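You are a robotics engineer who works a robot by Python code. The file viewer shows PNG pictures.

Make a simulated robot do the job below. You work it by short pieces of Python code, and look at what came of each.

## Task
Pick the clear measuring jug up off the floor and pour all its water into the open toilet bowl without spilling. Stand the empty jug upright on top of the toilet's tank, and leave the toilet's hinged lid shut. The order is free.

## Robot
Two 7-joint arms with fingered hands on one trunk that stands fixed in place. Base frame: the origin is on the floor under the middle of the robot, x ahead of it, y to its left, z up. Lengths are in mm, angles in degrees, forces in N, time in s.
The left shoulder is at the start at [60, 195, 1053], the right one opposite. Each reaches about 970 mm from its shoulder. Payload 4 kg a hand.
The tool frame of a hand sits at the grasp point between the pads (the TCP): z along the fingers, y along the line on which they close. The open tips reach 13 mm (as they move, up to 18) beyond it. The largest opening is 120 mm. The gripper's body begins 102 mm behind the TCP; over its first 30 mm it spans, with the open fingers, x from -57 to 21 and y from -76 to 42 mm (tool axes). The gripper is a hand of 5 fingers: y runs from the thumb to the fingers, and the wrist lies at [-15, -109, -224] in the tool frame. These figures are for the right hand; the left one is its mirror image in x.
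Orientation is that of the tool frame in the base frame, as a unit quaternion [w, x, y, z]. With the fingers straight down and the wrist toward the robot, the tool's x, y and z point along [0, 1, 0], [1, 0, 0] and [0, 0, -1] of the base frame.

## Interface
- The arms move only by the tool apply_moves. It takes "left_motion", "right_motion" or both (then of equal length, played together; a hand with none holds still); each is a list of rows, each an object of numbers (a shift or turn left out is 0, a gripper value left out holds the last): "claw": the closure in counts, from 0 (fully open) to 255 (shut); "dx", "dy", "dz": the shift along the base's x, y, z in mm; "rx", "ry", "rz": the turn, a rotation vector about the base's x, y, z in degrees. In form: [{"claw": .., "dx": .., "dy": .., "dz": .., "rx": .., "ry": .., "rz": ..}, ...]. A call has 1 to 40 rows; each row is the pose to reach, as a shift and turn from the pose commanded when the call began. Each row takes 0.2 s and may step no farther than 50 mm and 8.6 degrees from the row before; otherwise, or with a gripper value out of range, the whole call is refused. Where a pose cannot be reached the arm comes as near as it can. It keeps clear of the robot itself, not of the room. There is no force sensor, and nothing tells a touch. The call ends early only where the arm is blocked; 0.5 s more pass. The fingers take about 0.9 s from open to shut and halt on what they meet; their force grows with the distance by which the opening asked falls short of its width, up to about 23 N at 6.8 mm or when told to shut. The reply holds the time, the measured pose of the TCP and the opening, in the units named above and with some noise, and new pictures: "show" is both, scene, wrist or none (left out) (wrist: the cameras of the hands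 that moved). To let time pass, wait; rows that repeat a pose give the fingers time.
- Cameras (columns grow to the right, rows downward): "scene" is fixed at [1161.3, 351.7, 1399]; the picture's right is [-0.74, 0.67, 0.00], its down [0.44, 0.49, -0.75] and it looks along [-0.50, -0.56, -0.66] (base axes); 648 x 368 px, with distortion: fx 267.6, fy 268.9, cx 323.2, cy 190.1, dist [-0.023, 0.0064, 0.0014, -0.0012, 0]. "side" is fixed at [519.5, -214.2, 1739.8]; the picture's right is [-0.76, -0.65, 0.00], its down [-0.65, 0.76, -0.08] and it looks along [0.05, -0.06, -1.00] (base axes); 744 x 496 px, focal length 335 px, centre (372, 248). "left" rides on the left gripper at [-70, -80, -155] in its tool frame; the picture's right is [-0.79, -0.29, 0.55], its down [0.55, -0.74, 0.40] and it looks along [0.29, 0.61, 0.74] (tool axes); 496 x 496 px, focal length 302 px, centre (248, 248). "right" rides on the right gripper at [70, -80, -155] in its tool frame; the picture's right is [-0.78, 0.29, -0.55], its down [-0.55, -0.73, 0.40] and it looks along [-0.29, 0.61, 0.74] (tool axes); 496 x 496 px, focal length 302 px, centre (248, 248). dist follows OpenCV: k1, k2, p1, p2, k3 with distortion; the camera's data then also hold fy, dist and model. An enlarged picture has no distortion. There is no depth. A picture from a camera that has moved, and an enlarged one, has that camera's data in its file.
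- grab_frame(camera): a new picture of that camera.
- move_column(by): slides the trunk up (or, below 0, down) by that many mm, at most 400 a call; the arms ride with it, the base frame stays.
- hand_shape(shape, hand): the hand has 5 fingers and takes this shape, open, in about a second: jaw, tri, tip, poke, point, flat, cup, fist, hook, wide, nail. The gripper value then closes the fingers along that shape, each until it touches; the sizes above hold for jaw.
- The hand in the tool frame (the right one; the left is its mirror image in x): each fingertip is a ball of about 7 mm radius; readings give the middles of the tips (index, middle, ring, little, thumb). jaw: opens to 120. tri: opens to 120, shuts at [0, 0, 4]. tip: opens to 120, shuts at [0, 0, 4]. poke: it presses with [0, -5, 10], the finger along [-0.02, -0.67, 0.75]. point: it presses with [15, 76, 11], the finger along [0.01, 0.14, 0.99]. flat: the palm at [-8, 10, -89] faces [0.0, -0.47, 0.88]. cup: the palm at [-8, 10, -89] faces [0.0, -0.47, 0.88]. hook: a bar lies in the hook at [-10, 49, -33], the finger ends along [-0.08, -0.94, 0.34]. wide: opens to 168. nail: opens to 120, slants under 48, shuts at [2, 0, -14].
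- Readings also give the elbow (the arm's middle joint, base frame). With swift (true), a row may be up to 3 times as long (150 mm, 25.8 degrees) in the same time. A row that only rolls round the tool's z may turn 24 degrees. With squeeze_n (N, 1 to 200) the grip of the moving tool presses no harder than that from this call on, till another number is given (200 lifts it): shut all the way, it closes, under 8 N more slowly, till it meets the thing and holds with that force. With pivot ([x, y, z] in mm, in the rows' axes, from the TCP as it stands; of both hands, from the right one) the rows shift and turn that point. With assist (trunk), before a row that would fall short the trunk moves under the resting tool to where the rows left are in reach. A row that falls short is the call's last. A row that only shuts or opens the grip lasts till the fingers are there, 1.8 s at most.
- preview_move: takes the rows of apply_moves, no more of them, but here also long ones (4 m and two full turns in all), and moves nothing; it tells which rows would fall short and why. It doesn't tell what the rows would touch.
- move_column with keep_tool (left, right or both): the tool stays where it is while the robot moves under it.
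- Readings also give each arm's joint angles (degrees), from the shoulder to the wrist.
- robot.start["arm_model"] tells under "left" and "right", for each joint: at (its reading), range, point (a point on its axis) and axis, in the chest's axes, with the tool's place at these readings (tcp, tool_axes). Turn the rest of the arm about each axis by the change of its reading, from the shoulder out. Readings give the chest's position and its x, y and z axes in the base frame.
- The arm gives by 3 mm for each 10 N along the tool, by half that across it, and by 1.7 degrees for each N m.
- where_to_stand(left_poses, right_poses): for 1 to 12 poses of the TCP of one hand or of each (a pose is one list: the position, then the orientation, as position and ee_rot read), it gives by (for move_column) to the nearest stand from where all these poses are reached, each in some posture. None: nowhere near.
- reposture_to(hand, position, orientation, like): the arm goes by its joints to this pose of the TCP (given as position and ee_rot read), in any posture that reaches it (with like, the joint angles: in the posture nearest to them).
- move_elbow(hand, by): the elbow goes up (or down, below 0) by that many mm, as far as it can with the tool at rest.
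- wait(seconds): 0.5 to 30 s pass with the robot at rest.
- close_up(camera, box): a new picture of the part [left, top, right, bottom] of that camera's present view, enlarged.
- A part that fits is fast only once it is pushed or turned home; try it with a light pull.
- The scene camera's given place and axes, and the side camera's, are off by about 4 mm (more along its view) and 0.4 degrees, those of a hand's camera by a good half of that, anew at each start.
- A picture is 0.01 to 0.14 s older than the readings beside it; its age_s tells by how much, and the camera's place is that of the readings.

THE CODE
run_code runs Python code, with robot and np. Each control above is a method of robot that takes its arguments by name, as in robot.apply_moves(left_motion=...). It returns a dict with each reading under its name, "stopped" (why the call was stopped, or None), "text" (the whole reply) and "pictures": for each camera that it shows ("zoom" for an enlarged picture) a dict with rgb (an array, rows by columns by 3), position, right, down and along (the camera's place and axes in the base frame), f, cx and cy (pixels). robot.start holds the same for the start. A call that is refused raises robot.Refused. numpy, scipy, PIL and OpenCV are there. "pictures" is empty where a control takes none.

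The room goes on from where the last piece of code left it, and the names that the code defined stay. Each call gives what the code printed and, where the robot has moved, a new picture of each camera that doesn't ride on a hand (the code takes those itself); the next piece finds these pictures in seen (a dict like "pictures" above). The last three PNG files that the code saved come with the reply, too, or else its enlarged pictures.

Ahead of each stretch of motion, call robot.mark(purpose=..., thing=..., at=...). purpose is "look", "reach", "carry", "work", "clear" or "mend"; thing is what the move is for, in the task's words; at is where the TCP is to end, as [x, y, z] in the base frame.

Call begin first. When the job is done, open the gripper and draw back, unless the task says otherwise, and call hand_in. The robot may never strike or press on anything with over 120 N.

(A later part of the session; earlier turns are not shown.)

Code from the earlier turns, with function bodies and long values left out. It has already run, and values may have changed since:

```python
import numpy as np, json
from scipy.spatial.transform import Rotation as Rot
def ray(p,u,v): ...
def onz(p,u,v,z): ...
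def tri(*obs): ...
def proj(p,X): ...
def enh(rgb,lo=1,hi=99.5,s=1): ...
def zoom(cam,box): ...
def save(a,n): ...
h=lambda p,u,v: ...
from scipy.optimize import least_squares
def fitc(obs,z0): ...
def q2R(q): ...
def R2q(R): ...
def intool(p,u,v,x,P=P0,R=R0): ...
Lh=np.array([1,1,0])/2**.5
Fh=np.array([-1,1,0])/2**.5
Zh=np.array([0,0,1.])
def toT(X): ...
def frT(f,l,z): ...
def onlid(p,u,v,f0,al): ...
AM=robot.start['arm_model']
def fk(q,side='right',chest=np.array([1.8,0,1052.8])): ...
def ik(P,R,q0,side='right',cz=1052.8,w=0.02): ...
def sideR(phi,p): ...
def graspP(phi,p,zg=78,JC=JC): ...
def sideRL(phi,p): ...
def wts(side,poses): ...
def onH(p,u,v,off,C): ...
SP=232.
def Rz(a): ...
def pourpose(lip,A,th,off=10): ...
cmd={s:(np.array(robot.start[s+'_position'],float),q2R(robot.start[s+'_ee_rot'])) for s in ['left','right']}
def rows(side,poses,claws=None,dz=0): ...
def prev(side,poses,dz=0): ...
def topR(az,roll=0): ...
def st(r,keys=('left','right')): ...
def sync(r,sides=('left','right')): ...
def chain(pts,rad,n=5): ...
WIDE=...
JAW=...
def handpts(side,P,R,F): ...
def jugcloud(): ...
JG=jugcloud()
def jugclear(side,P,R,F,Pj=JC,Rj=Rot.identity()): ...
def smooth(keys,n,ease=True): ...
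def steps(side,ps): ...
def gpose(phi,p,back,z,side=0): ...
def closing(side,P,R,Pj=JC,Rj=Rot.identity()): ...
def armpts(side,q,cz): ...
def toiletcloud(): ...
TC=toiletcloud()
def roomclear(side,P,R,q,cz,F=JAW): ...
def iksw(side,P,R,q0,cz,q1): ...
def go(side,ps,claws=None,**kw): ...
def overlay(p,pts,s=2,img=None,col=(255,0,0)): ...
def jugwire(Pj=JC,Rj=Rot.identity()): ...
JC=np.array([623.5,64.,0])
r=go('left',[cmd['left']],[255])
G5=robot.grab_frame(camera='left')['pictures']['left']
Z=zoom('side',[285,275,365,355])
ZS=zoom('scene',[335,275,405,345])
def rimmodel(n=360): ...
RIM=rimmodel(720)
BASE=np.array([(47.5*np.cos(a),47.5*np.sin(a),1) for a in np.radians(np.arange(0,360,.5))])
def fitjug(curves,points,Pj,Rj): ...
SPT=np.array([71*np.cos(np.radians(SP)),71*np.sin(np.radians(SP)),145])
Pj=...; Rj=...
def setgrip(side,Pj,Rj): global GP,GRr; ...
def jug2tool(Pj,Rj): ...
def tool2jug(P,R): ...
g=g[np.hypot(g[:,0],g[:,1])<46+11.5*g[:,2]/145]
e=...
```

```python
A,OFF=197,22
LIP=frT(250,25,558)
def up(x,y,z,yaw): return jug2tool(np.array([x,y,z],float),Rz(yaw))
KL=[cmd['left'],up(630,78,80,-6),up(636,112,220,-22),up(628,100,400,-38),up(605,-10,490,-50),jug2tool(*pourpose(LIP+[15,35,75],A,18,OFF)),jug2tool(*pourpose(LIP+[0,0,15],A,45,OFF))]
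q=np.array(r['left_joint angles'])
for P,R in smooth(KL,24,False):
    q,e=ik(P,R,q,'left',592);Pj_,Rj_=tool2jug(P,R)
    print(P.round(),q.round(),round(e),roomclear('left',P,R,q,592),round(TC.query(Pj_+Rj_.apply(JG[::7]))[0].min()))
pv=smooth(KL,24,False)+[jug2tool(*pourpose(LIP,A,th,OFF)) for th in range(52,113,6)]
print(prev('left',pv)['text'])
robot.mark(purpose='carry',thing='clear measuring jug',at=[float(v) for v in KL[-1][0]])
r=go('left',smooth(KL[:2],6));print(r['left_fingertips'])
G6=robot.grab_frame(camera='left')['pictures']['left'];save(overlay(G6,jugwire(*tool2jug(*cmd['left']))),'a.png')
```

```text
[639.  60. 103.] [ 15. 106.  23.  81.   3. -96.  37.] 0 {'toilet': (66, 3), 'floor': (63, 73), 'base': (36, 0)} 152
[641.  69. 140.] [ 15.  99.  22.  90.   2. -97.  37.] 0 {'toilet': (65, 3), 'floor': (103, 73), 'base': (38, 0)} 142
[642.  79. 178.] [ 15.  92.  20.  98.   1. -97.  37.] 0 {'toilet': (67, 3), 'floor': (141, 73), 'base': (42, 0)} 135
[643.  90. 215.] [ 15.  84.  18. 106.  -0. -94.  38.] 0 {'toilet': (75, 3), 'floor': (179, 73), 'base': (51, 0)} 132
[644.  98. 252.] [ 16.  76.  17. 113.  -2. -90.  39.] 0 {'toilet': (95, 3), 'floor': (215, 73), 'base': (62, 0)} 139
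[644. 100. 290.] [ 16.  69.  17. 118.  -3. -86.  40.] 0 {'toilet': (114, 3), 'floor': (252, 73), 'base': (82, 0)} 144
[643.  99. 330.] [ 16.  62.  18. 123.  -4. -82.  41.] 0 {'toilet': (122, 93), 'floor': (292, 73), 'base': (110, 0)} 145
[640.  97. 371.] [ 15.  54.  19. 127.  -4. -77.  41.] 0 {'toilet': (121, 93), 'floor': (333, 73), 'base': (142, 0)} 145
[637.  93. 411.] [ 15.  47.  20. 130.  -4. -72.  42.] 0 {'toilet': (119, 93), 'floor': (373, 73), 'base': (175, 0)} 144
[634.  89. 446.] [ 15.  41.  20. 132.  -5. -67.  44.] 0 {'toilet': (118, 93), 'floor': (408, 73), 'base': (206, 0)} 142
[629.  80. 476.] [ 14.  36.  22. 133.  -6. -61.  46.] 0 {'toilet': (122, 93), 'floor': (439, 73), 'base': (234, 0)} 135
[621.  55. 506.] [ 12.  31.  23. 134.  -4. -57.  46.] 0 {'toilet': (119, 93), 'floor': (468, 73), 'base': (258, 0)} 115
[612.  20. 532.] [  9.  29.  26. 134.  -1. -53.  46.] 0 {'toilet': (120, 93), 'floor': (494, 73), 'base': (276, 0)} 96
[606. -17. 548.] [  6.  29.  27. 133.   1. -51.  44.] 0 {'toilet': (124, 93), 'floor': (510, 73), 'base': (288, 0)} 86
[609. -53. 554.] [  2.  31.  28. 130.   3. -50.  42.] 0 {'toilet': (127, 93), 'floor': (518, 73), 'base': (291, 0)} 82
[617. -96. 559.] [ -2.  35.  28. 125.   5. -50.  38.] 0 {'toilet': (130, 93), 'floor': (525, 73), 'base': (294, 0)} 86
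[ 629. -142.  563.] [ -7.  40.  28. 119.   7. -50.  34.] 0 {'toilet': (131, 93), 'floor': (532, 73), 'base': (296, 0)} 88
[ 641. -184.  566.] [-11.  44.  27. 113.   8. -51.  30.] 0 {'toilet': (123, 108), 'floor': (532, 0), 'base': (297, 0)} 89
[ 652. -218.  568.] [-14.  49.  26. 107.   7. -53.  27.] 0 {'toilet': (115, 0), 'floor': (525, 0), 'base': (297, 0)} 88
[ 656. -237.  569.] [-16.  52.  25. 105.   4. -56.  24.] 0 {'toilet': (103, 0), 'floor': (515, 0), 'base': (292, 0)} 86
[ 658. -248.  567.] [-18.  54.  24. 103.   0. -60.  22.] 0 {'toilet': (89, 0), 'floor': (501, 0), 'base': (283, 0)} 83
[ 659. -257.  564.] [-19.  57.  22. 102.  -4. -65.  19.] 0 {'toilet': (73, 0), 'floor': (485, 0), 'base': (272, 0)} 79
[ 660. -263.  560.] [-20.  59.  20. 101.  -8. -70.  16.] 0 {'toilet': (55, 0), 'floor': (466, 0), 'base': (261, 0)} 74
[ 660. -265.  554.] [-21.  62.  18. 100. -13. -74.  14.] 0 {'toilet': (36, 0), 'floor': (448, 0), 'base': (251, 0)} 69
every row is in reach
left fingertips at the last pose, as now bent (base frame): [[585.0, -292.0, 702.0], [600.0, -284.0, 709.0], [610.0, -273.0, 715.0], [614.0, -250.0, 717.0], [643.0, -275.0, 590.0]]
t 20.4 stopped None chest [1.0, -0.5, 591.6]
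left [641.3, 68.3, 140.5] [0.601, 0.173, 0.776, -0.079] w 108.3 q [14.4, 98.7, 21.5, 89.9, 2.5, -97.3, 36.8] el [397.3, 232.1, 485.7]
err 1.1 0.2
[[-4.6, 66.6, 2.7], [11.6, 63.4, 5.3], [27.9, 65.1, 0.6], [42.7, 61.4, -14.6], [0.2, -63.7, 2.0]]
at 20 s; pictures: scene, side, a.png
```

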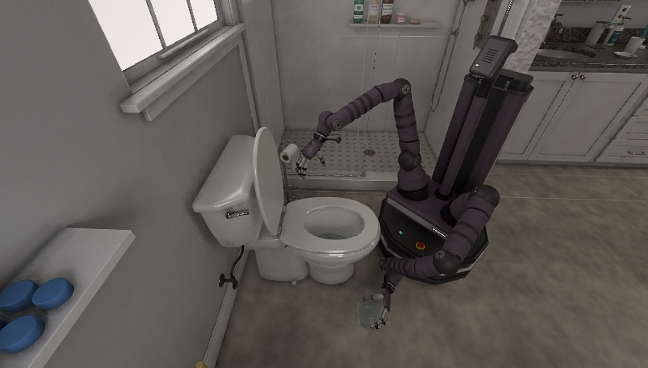

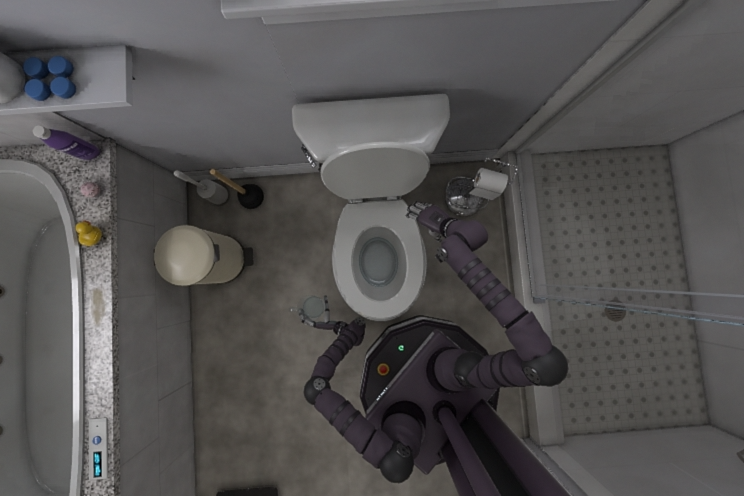

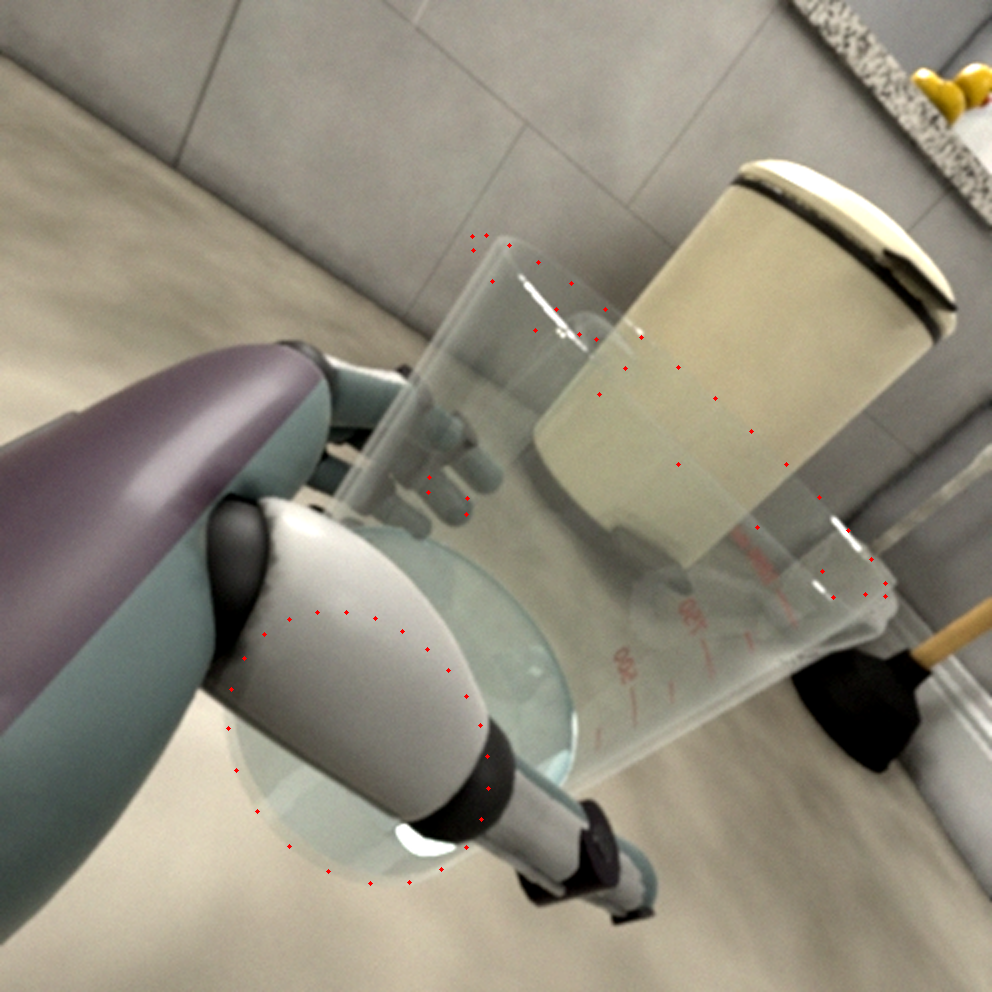

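```python
KL2=[cmd['left']]+KL[2:6]+[jug2tool(*pourpose(LIP+[0,0,22],A,40,OFF))]
ps=smooth(KL2,30);print(steps('left',ps))
r=go('left',ps);print(r['left_fingertips'])
print(roomclear('left',*cmd['left'],r['left_joint angles'],r['chest position'][2]))
jw=jugwire(*tool2jug(*cmd['left']))
G7=robot.grab_frame(camera='left')['pictures']['left'];save(overlay(G7,jw),'a.png')
Z=zoom('scene',[270,160,400,270]);save(overlay(Z,jw),'b.png')
Z2=zoom('side',[315,200,445,330]);save(overlay(Z2,jw),'c.png')
```

```text
(np.float64(39.2911900693441), np.float64(4.140725809506909))
t 26.9 stopped None chest [1.4, -1.4, 591.5]
left [658.2, -266.0, 551.3] [0.633, 0.619, 0.456, -0.088] w 108.2 q [-19.7, 60.6, 20.6, 100.9, -9.7, -71.5, 15.1] el [361.3, 129.5, 770.2]
err 0.7 0.2
[[-5.6, 66.5, 3.1], [11.6, 63.4, 5.3], [28.2, 63.5, 0.1], [42.7, 61.4, -14.6], [-0.8, -64.0, 3.8]]
{'toilet': (45, 0), 'floor': (457, 0), 'base': (253, 0)}
at 27 s; pictures: scene, side, a.png, b.png, c.png
```

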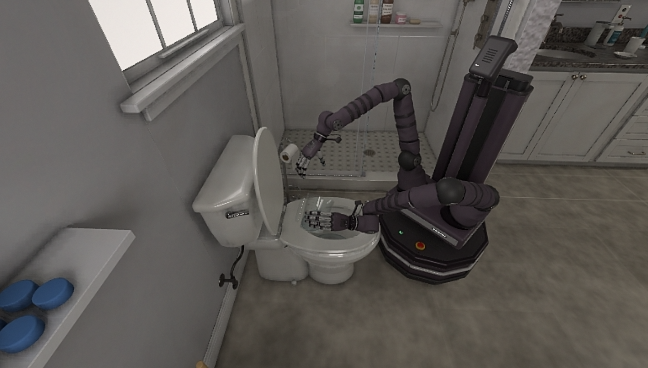

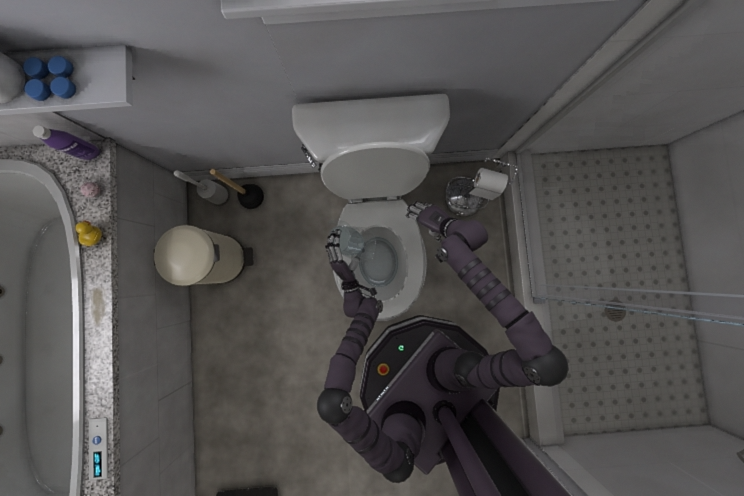

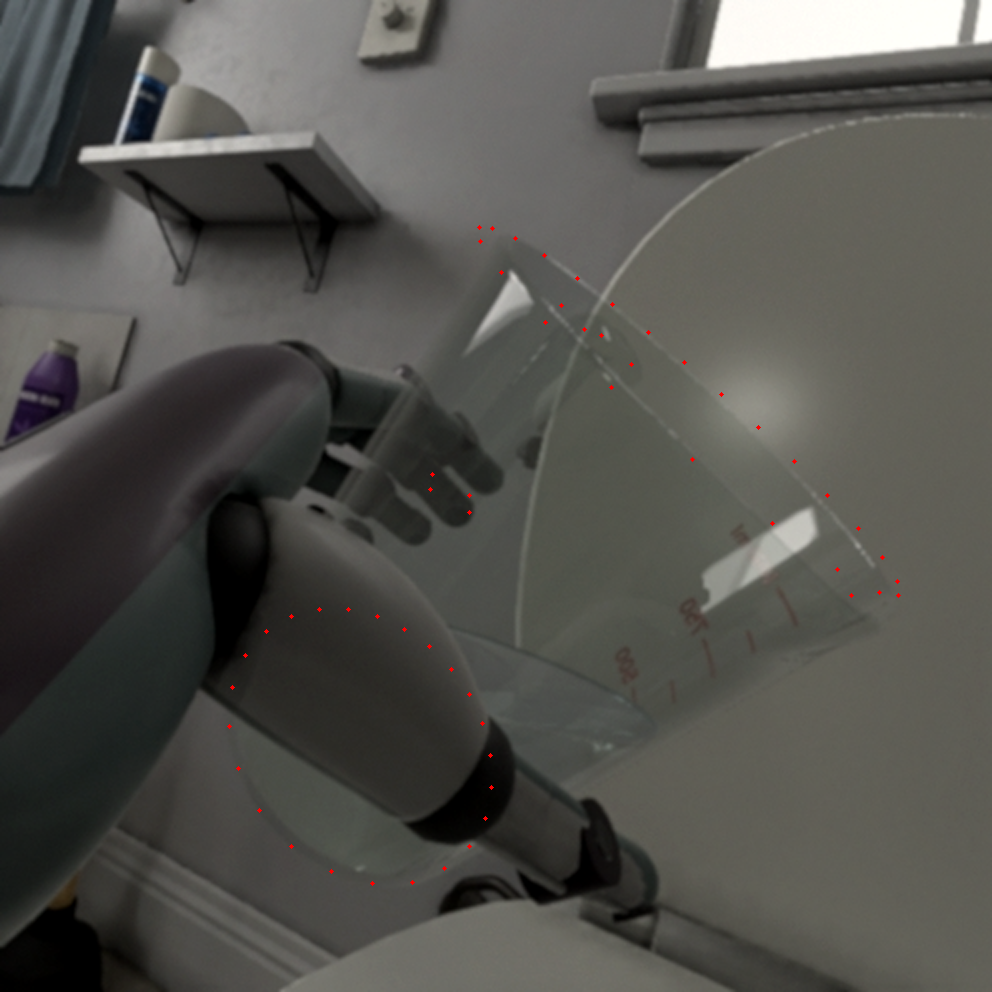

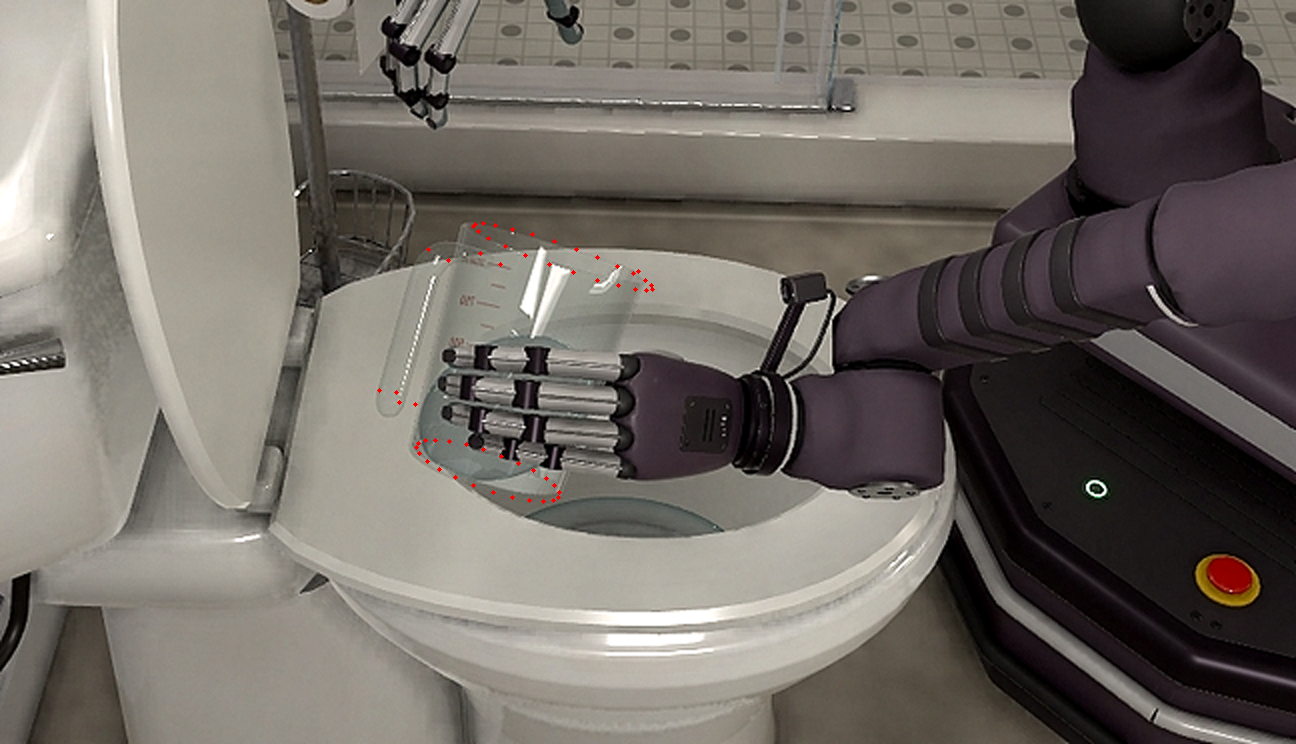

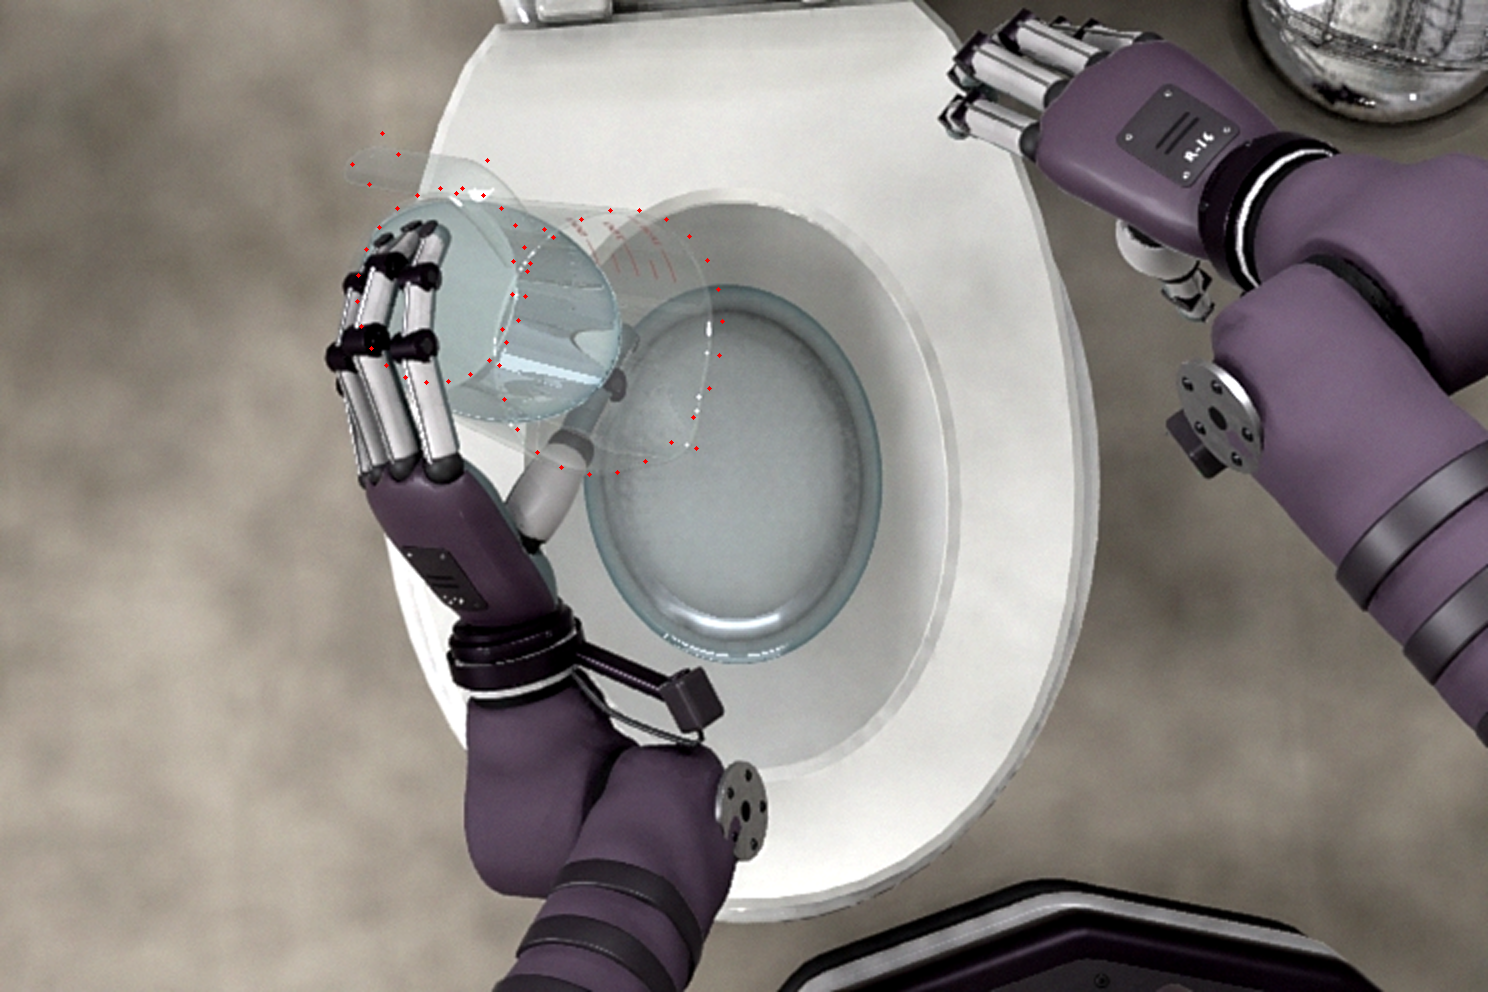

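```python
LIP2=frT(260,12,560)
ths=[42,45,48.5,52,54.5]+list(np.arange(56,89,1.45))+[90,92,95,98,101,104,106.5,108,109]
ps=[]
for i,th in enumerate(ths):
    k=min(1,(i+1)/5);lip=(LIP+[0,0,22])*(1-k)+LIP2*k
    ps.append(jug2tool(*pourpose(lip,A,th,OFF)))
q=np.array(r['left_joint angles']);o=[]
for P,R in ps[::4]:
    q,e=ik(P,R,q,'left',592);o.append((roomclear('left',P,R,q,592)['toilet'][0],round(q[5])))
print(len(ps),o,steps('left',ps));t=prev('left',ps)['text'];print(t)
assert t.startswith('every') and min(x[0] for x in o)>12
robot.mark(purpose='work',thing='pour the water into the toilet bowl',at=[float(v) for v in ps[-1][0]])
r=go('left',ps);print(r['left_fingertips'])
print(roomclear('left',*cmd['left'],r['left_joint angles'],r['chest position'][2]))
G8=robot.grab_frame(camera='left')['pictures']['left'];save(enh(G8['rgb'],s=2),'a.png')
Z=zoom('scene',[270,160,400,270]);save(enh(Z['rgb'],s=2),'b.png')
Z2=zoom('side',[315,200,445,330]);save(enh(Z2['rgb'],s=2),'c.png')
```

```text
37 [(39, -73), (24, -81), (26, -83), (29, -85), (32, -87), (36, -89), (41, -91), (47, -92), (51, -95), (55, -97)] (np.float64(5.5546411348001925), np.float64(3.499999999999996))
every row is in reach
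left fingertips at the last pose, as now bent (base frame): [[576.0, -292.0, 704.0], [591.0, -284.0, 708.0], [602.0, -272.0, 714.0], [606.0, -251.0, 716.0], [630.0, -276.0, 587.0]]
t 35.8 stopped None chest [1.3, -1.3, 591.2]
left [603.7, -278.3, 645.5] [0.666, 0.664, 0.046, 0.338] w 108.2 q [-31.7, 59.5, -2.3, 98.9, -44.3, -96.9, -17.6] el [334.4, 87.8, 786.1]
err 1.2 0.3
[[-7.2, 66.7, 3.7], [11.6, 63.4, 5.3], [27.2, 63.3, 0.9], [42.7, 61.4, -14.6], [-1.3, -63.1, 3.0]]
{'toilet': (58, 3), 'floor': (470, 3), 'base': (254, 3)}
at 36 s; pictures: scene, side, a.png, b.png, c.png
```

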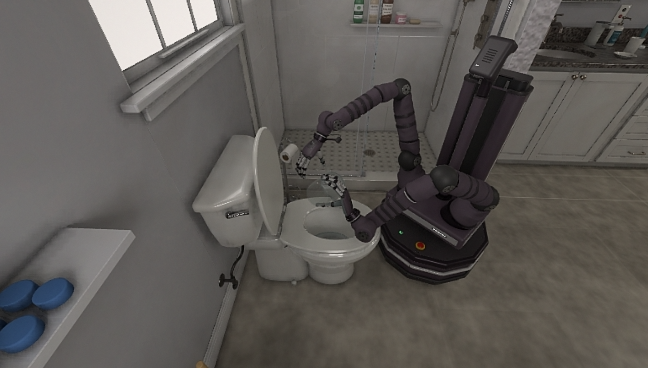

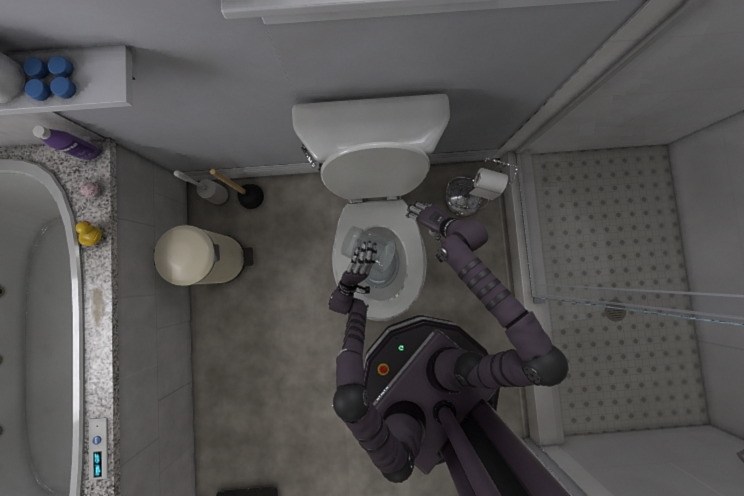

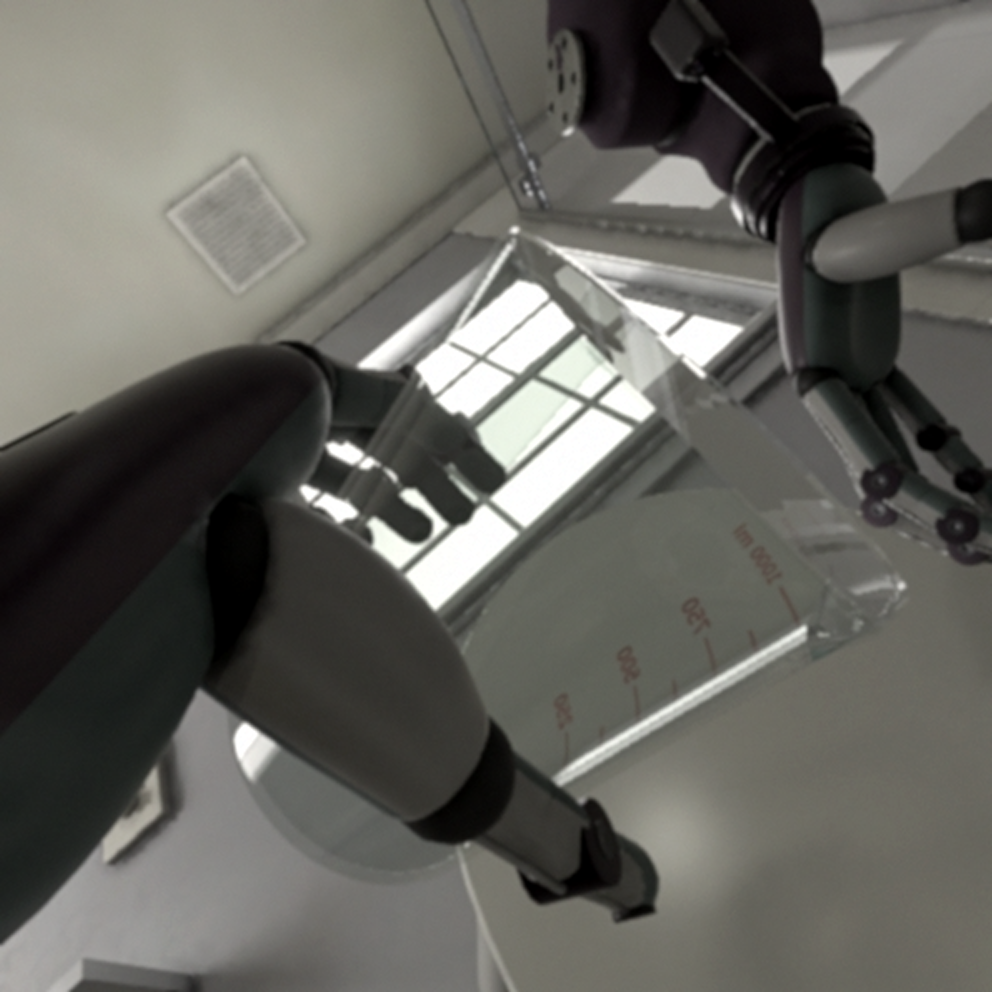

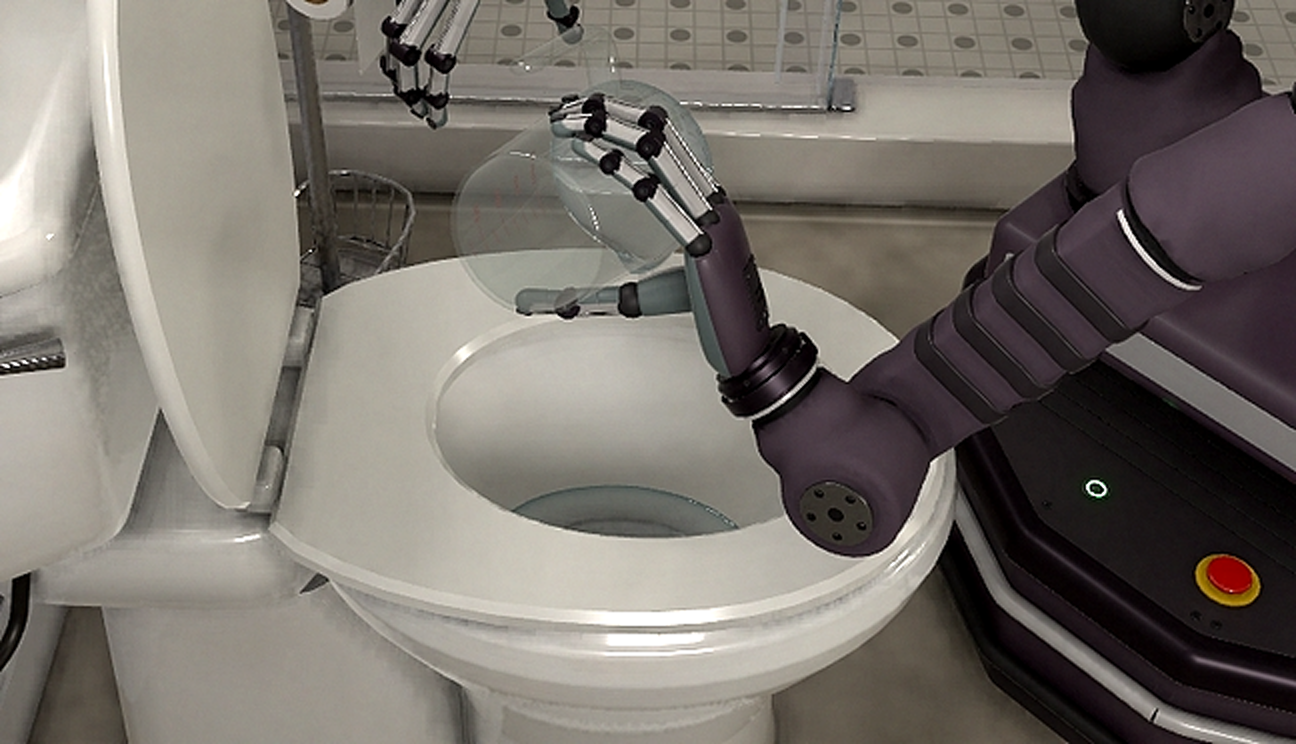

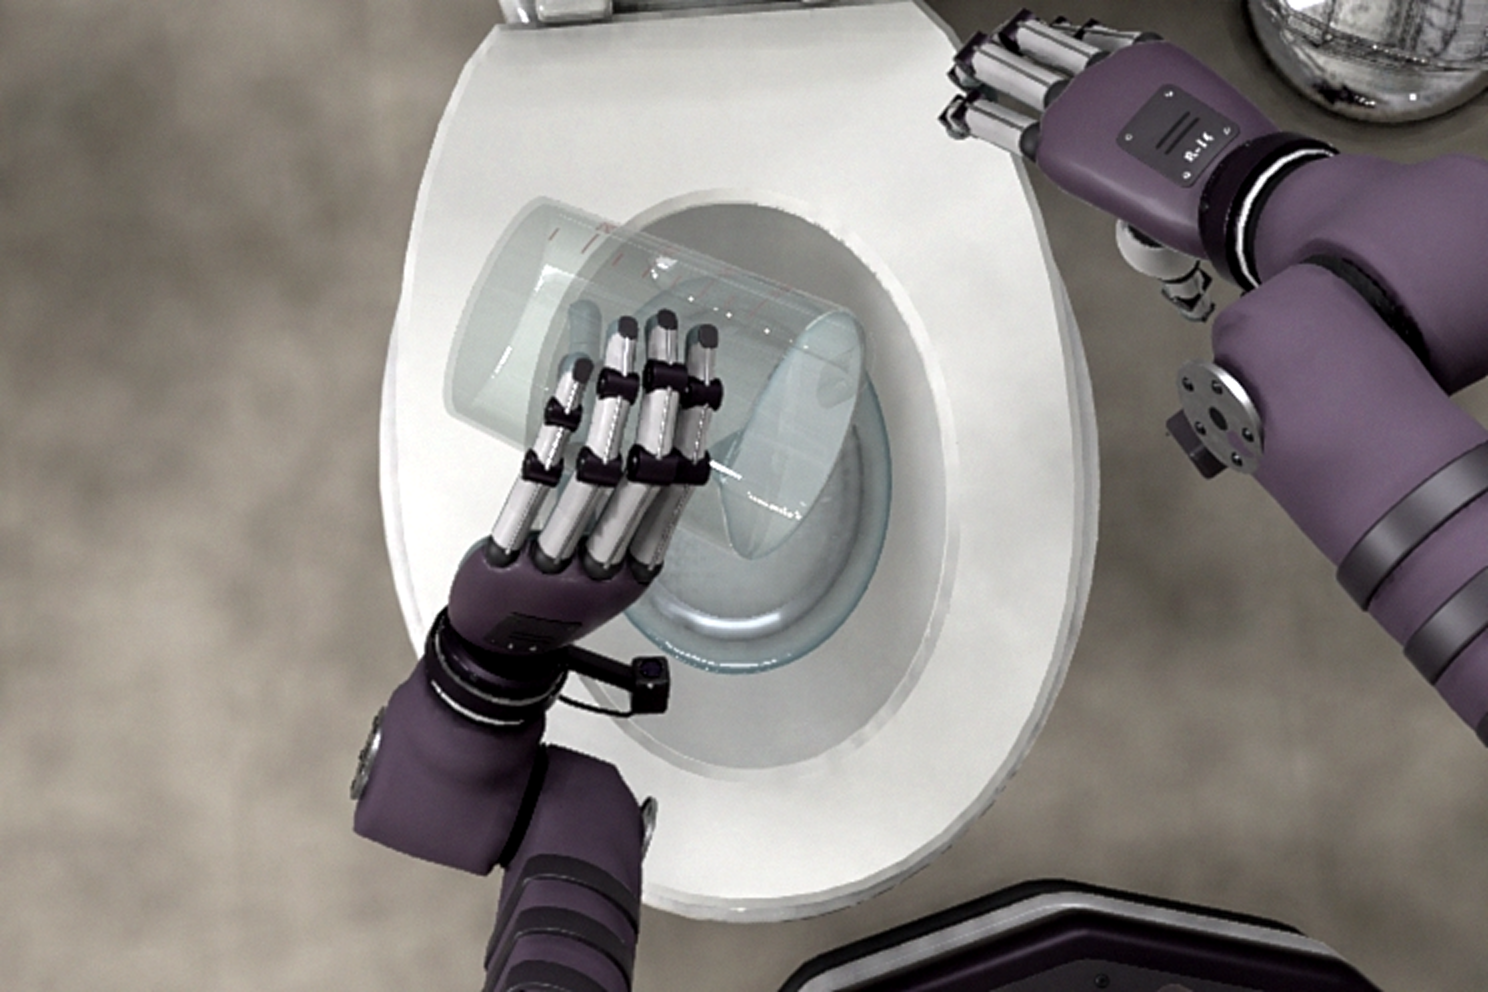

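```python
HF,HZ=-5,418
def lidframe(al):
    a=np.radians(al);e=Fh*np.cos(a)+Zh*np.sin(a);n=-Fh*np.sin(a)+Zh*np.cos(a);return frT(HF,0,HZ),e,n
EDGE={0:(0,470),15:(-28,466),30:(-58,453),45:(-88,432),60:(-122,395)}
def lidpose(al,gam,beta,depth=20,off=9):
    H,e,n=lidframe(al);l,s=EDGE[gam];g=np.radians(gam);out=e*np.cos(g)-Lh*np.sin(g);b=np.radians(beta)
    z=-out*np.cos(b)-n*np.sin(b);y=n*np.cos(b)-out*np.sin(b);R=Rot.from_matrix(np.stack([np.cross(y,z),y,z],1))
    c=H+s*e+l*Lh-depth*out+off*n
    return c-R.apply([-5,0,4]),R
qr0=np.array(r['right_joint angles'])
for cz in [850,920,990]:
  for gam in [0,30,45,60]:
    q=qr0;s=''
    for al in [93,75,60,45,30,15,4]:
        P,R=lidpose(al,gam,np.interp(al,[4,93],[45,-25]));q,e=ik(P,R,q,'right',cz)
        if al in (93,45,4): s+=f" | {q.round().astype(int)} e{e:.0f}"
    pts=fk(q,'right',np.array([1.8,0,cz]))[2]
    print(cz,gam,s,pts[3].round(),pts[5].round())
# hand-over grip
def rgrip(Pj,Rj,az,roll=-12,zt=121,cy=6,cx=-7):
    R=topR(az,roll);R0_=topR(az,0)
    return Pj+Rj.apply(np.array([0,0,zt])-R0_.apply([cx,cy,0])),Rj*R
LF=WIDE+(JAW-WIDE)*1.08
XL,rl=handpts('left',*jug2tool(np.zeros(3),Rot.identity()),LF)
for az in [105,115,125,135,145]:
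    P,R=rgrip(np.zeros(3),Rot.identity(),az);o=[]
    for s_ in (0,0.4,0.8):
        X,rr=handpts('right',P,R,WIDE+(JAW-WIDE)*s_);D=np.linalg.norm(X[:,None]-XL[None],axis=2)-rr[:,None]-rl[None]
        o.append((round(D.min()),*map(int,np.unravel_index(D.argmin(),D.shape))))
    print(az,o,np.round(jugclear('right',P,R,WIDE,np.zeros(3)),1),closing('right',P,R,np.zeros(3)))
```

```text
850 0  | [ -1  25 -15  93 -94  34 100] e0 | [  41   47   62  147 -125  115  139] e27 | [   8   80   14  134 -131  115  172] e92 [ 412. -237.  860.] [297.  -2. 603.]
850 30  | [-27  31 -59  91  29   0  14] e0 | [-87 -45 -76 147  42 -68 -62] e51 | [-127  -84 -147  147  -16 -113  -64] e66 [ 291. -448.  764.] [ 208. -135.  600.]
850 45  | [ 18  17  -6  97  26 -12   8] e0 | [ 120  118  107  147   51  -48 -138] e20 | [129  99  33 147 -66 -35 -88] e18 [-140. -428.  675.] [ 136. -232.  531.]
850 60  | [ 43  19  14 109 -10 -28  49] e0 | [  -1   49  -55  147  -47 -115   44] e28 | [  31   75  -24  144  -58 -115  -32] e0 [ 353. -394.  842.] [ 144. -334.  545.]
920 0  | [  14   29    0   97 -111   38  113] e0 | [  35   52   45  147 -134  115  148] e22 | [  12   93   10  122 -139  115  172] e88 [ 404. -237.  849.] [293.  -3. 590.]
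920 30  | [ -9  29 -37  92  42 -10  -6] e0 | [-64 117 -55 147  35 -70 101] e48 | [-52 118 -14 118  67 -91  40] e0 [249.  86. 812.] [ 143. -135.  555.]
920 45  | [ 28  23   4 102  14 -22  18] e0 | [ 129  116   90  147   37  -37 -134] e7 | [129 103  30 139 -74 -35 -82] e0 [-136. -413.  723.] [ 132. -228.  551.]
920 60  | [ 47  27  16 109 -12 -36  47] e0 | [  13   52  -39  147  -47 -115   30] e1 | [  35   84  -22  132  -56 -113  -31] e0 [ 344. -394.  848.] [ 144. -334.  545.]
990 0  | [-31  69 -74  84  23   5  29] e0 | [-77  86 -59 129  88 -21   4] e0 | [-67 118 -23  91 114 -60   4] e0 [191. 122. 897.] [224.  18. 559.]
990 30  | [ 11  31 -14  95  34 -20  -5] e0 | [-64 117 -48 147  38 -72  98] e2 | [ -20  118  -11  107   45 -112   21] e0 [339. -37. 837.] [ 143. -135.  555.]
990 45  | [ 34  30   8 103   7 -30  22] e0 | [ -12   73  -38  147    1 -115   47] e8 | [  44   98   -6  123  -45 -114  -41] e0 [ 306. -391.  829.] [ 132. -228.  551.]
990 60  | [ 51  36  18 107 -14 -42  44] e0 | [ 64  49   6 141 -65 -86   7] e0 | [ 64  86  -5 120 -73 -87 -40] e0 [ 213. -490.  871.] [ 144. -334.  545.]
105 [(43, 14, 2), (34, 14, 2), (26, 14, 2)] [14.1 29. ] i:s0.75 k12 az116 r60 z145 | m:s0.72 k14 az100 r59 z135 | r:s0.87 k14 az88 r59 z140 | l:s1.23 k14 az72 r60 z145 | t:s0.84 k13 az-84 r60 z145
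115 [(40, 14, 1), (32, 14, 1), (24, 14, 2)] [14.1 29. ] i:s0.75 k12 az128 r60 z145 | m:s0.72 k14 az112 r59 z135 | r:s0.87 k14 az96 r59 z140 | l:s1.26 k14 az80 r59 z145 | t:s0.84 k13 az-72 r60 z145
125 [(37, 14, 0), (29, 14, 1), (22, 14, 1)] [14.1 29. ] i:s0.75 k12 az136 r60 z145 | m:s0.72 k14 az120 r59 z135 | r:s0.87 k14 az108 r59 z140 | l:s1.23 k14 az92 r60 z145 | t:s0.84 k13 az-64 r60 z145
135 [(33, 14, 80), (26, 14, 80), (20, 14, 80)] [14.1 29. ] i:s0.75 k12 az148 r60 z145 | m:s0.72 k14 az132 r59 z135 | r:s0.87 k14 az116 r59 z140 | l:s1.26 k14 az100 r59 z145 | t:s0.84 k13 az-52 r60 z145
145 [(30, 14, 80), (24, 14, 80), (19, 14, 80)] [14.1 29. ] i:s0.75 k12 az156 r60 z145 | m:s0.72 k14 az140 r59 z135 | r:s0.87 k14 az128 r59 z140 | l:s1.23 k14 az112 r60 z145 | t:s0.84 k13 az-44 r60 z145
at 36 s; pictures: none, as the robot has not moved
```

```python
def lidpose(al,gc,gh,beta,depth=22,off=9):
    H,e,n=lidframe(al);ks=sorted(EDGE);l=np.interp(gc,ks,[EDGE[k][0] for k in ks]);s=np.interp(gc,ks,[EDGE[k][1] for k in ks])
    g=np.radians(gc);outc=e*np.cos(g)-Lh*np.sin(g);g=np.radians(gh);out=e*np.cos(g)-Lh*np.sin(g);b=np.radians(beta)
    z=-out*np.cos(b)-n*np.sin(b);y=n*np.cos(b)-out*np.sin(b);R=Rot.from_matrix(np.stack([np.cross(y,z),y,z],1))
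    c=H+s*e+l*Lh-depth*outc+off*n
    return c-R.apply([-2,0,4]),R
def ikc(side,P,R,q0,cz):
    rg=np.array(AM[side]['range']);mid=rg.mean(1);hw=(rg[:,1]-rg[:,0])/2;q0=np.clip(np.array(q0,float),rg[:,0]+1,rg[:,1]-1)
    def f(q):
        p,r_,_=fk(q,side,np.array([1.8,0,cz]));return np.r_[p-P,(r_*R.inv()).as_rotvec()*300,0.015*(q-q0),1.5*((q-mid)/hw)**4]
    s=least_squares(f,q0,bounds=(rg[:,0],rg[:,1]),max_nfev=40);q=s.x
    return q,np.linalg.norm(s.fun[:6]),np.min(np.minimum(q-rg[:,0],rg[:,1]-q))
import time;t0=time.time()
for cz in [990,1050]:
  for gc,g0,g1,b0,b1 in [(45,45,45,0,55),(45,45,70,0,50),(45,45,70,-15,50),(45,55,90,0,50),(45,45,60,10,60),(30,30,30,0,60),(0,0,0,0,60)]:
    q=np.array([30,30,0,100,-10,-30,30.]) if gc>=30 else np.array([10,20,0,100,-30,30,20.]);s='';mm=999;em=0
    for al in [93,78,62,46,30,16,4]:
        k=(93-al)/89;P,R=lidpose(al,gc,g0+(g1-g0)*k,b0+(b1-b0)*k);q,e,m=ikc('right',P,R,q,cz);mm=min(mm,m);em=max(em,e)
        if al in (93,46,4): s+=f" | {q.round().astype(int)}"
    pts=fk(q,'right',np.array([1.8,0,cz]))[2]
    print(cz,(gc,g0,g1,b0,b1),round(mm),round(em),s,pts[3].round(),pts[5].round())
print(time.time()-t0)
```

```text
990 (45, 45, 45, 0, 55) 0 0  | [ 33  33  -8  96 -81 -24 106] | [101  50  69 147 -10 -37 -37] | [ 90  93  21 131 -56 -66 -70] [  71. -505.  822.] [ 154. -233.  590.]
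990 (45, 45, 70, 0, 50) 1 0  | [ 33  33  -8  96 -81 -24 106] | [ 38  37  -9 146 -55 -78  20] | [ 63  83  -1 123 -74 -74 -42] [ 220. -494.  890.] [ 170. -328.  565.]
990 (45, 45, 70, -15, 50) 0 0  | [ 35  30   6 101 -13 -19  40] | [ 57  40   8 147 -55 -78   9] | [ 67  83   1 123 -76 -70 -43] [ 199. -503.  887.] [ 170. -328.  565.]
990 (45, 55, 90, 0, 50) 11 0  | [ 40  35  -2  96 -75 -31 103] | [ 57  43   0 136 -80 -77  27] | [ 62  79  -3 115 -96 -64 -27] [ 225. -497.  912.] [ 219. -390.  559.]
990 (45, 45, 60, 10, 60) 0 0  | [  30   39  -20   84 -106  -39  133] | [ 25  31 -19 146 -52 -65  28] | [ 42  83  -6 130 -45 -88 -39] [ 321. -421.  914.] [ 177. -287.  605.]
990 (30, 30, 30, 0, 60) 0 1  | [ 27  33   3  83 -14  14  34] | [ 80  40  67 147  22 -54 -43] | [-28 110 -14 117  43 -93  26] [344.  -6. 892.] [ 176. -149.  612.]
990 (0, 0, 0, 0, 60) 0 21  | [  2  44 -17  70 -39  37  55] | [ -20   30  -21  147 -126   53  167] | [  26  102   10  118 -154  115  172] [ 366. -291.  840.] [263. -20. 619.]
1050 (45, 45, 45, 0, 55) 2 0  | [ 62  43  38  91 -40   0  47] | [ 75  46  35 145 -31 -54 -13] | [ 75  97  11 119 -55 -78 -56] [ 159. -478.  863.] [ 154. -233.  590.]
1050 (45, 45, 70, 0, 50) 7 0  | [ 62  43  38  91 -40   0  47] | [ 80  51  29 140 -60 -55   2] | [ 73  91   4 111 -82 -65 -40] [ 165. -494.  894.] [ 170. -328.  565.]
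1050 (45, 45, 70, -15, 50) 7 0  | [ 37  37   6 100 -15 -25  40] | [ 59  51   7 140 -58 -80   6] | [ 68  91   1 111 -79 -69 -39] [ 190. -485.  897.] [ 170. -328.  565.]
1050 (45, 55, 90, 0, 50) 18 0  | [ 47  42   7  94 -70 -29  92] | [ 64  53   5 129 -83 -73  23] | [ 64  88  -3 102 -99 -64 -24] [ 214. -483.  916.] [ 219. -390.  559.]
1050 (45, 45, 60, 10, 60) 6 0  | [ 24  47 -30  84 -91 -43 124] | [ 20  46 -25 141 -49 -76  27] | [ 53  90  -2 119 -51 -79 -42] [ 273. -446.  921.] [ 177. -287.  605.]
1050 (30, 30, 30, 0, 60) 1 0  | [ 30  38   5  86 -21   7  39] | [ 24  38   6 146   3 -65  -1] | [  46  102   10  117  -21 -103  -43] [ 297. -381.  865.] [ 176. -149.  612.]
1050 (0, 0, 0, 0, 60) 0 4  | [  1  49 -23  73 -38  30  57] | [  19   43   13  144 -134   75  162] | [  29  111    7  106 -158  115  172] [ 338. -276.  847.] [248. -10. 615.]
8.31813669204712
at 36 s; pictures: none, as the robot has not moved
```

```python
ql=np.array(r['left_joint angles'])
for (x,y) in [(560,110),(620,110),(560,40)]:
  for yaw in [-50,-70,-90]:
    Pj_=np.array([x,y,860.]);Rj_=Rz(yaw)
    qa,ea,ma=ikc('left',*jug2tool(Pj_,Rj_),[6,29,27,133,1,-51,44],991)
    o=[]
    for az in (105,120):
        qb,eb,mb=ikc('right',*rgrip(Pj_,Rj_,az,zt=114),[-20,20,0,100,-30,40,-40],991);o.append((qb.round().astype(int),round(eb),round(mb)))
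    print((x,y),yaw,toT(Pj_).round(),qa.round().astype(int),round(ea),round(ma),o)
```

```text
(560, 110) -50 [502. 293. 860.] [ 26  22  26 145 -23 -55  55] 0 2 [(array([-28,  23,  10, 109,  -5,  15, -20]), 0, 38), (array([-10,  27,  27, 100,   5,  28, -45]), 0, 47)]
(560, 110) -70 [502. 293. 860.] [ 26  24  14 137 -65 -52  78] 0 10 [(array([-73,  29, -38, 112,   0,   8,   3]), 0, 35), (array([-39,  22,  -2, 111,  -8,  12, -11]), 0, 36)]
(560, 110) -90 [502. 293. 860.] [  42   34   25  122 -106  -51  101] 0 25 [(array([-93,  47, -60, 109,   8,  12,  23]), 0, 36), (array([-81,  34, -46, 111,   3,   8,   7]), 0, 36)]
(620, 110) -50 [460. 335. 860.] [ 23  27  25 134 -24 -49  56] 0 13 [(array([-22,  30,  14,  97,  -6,  20, -23]), 0, 50), (array([ -9,  35,  27,  88,   0,  34, -45]), 0, 59)]
(620, 110) -70 [460. 335. 860.] [ 24  30  14 126 -67 -49  83] 0 21 [(array([-57,  32, -25, 102,  -9,  10,   6]), 0, 45), (array([-29,  29,   6,  99,  -9,  17, -15]), 0, 48)]
(620, 110) -90 [460. 335. 860.] [  38   41   25  109 -111  -50  109] 0 38 [(array([-74,  40, -44, 109, -50,   9,  69]), 0, 38), (array([-62,  34, -31, 106, -24,   8,  26]), 0, 41)]
(560, 40) -50 [453. 243. 860.] [ 16  27  30 143  -7 -57  46] 0 4 [(array([-15,  17,  16, 111,   4,  19, -35]), 0, 36), (array([ -4,  22,  25, 102,  15,  33, -58]), 0, 45)]
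(560, 40) -70 [453. 243. 860.] [ 24  28  25 138 -48 -47  67] 0 9 [(array([-68,  20, -38, 118,  -3,   7,  -2]), 0, 29), (array([-23,  16,   8, 114,  -2,  15, -23]), 0, 33)]
(560, 40) -90 [453. 243. 860.] [ 14  32   4 125 -87 -57  93] 0 22 [(array([ -21,   16,   13,  128, -100,   29,   99]), 0, 19), (array([-78,  25, -48, 118,   2,   7,  -1]), 0, 29)]
at 36 s; pictures: none, as the robot has not moved
```

```python
HO=np.array([630,80,478.]);HY=-60
KB=[cmd['left'],jug2tool(*pourpose(LIP2+[0,0,10],A,78,OFF)),jug2tool(*pourpose(LIP2+[5,10,45],A,42,OFF)),jug2tool(*pourpose(LIP2+[5,120,85],A,12,OFF)),up(*HO,HY)]
ps=smooth(KB,28);print(steps('left',ps))
q=np.array(r['left_joint angles']);o=[]
for P,R in ps[::2]:
    q,e=ik(P,R,q,'left',592);Pj_,Rj_=tool2jug(P,R);o.append((roomclear('left',P,R,q,592)['toilet'][0],round(TC.query(Pj_+Rj_.apply(JG[::7]))[0].min())))
t=prev('left',ps)['text'];print(o,t)
assert t.startswith('every') and min(min(x) for x in o)>20
robot.mark(purpose='carry',thing='empty jug',at=[float(v) for v in ps[-1][0]+[0,0,400]])
r=go('left',ps)
GRb=robot.grab_frame(camera='right')['pictures']['right']
Z2=zoom('side',[315,200,445,330]);save(enh(Z2['rgb'],s=2),'c.png')
r=robot.move_column(by=400);st(r);sync(r)
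GR2=robot.grab_frame(camera='right')['pictures']['right'];save(enh(GR2['rgb'],s=2),'a.png')
G9=robot.grab_frame(camera='left')['pictures']['left'];save(overlay(G9,jugwire(*tool2jug(*cmd['left']))),'b.png')
```

```text
(np.float64(27.2514928976554), np.float64(6.747625549043195))
[(53, 177), (51, 175), (51, 166), (47, 150), (47, 131), (50, 113), (61, 99), (80, 92), (108, 92), (130, 93), (132, 90), (127, 86), (132, 100), (150, 127)] every row is in reach
left fingertips at the last pose, as now bent (base frame): [[693.0, 77.0, 549.0], [691.0, 80.0, 531.0], [690.0, 88.0, 517.0], [684.0, 107.0, 506.0], [569.0, 47.0, 533.0]]
t 42.7 stopped None chest [1.3, -1.6, 591.9]
left [628.8, 65.1, 538.5] [0.501, 0.506, 0.613, -0.343] w 108.1 q [23.5, 28.0, 25.1, 129.8, -39.2, -43.2, 65.8] el [249.0, 356.4, 849.7]
err 1.1 0.1
t 48.2 stopped None chest [1.0, -0.7, 992.4]
left [629.6, 67.0, 937.7] [0.5, 0.505, 0.614, -0.343] w 108.2 q [22.8, 28.0, 24.3, 129.8, -39.3, -43.4, 66.1] el [245.8, 354.3, 1251.5]
right [490.9, -457.2, 994.8] [-0.001, 0.708, 0.707, 0.0] w 119.8 q [9.2, -4.7, -9.9, 109.3, -7.3, 34.2, -21.6] el [66.8, -323.3, 1324.2]
at 48 s; pictures: scene, side, c.png, a.png, b.png
```

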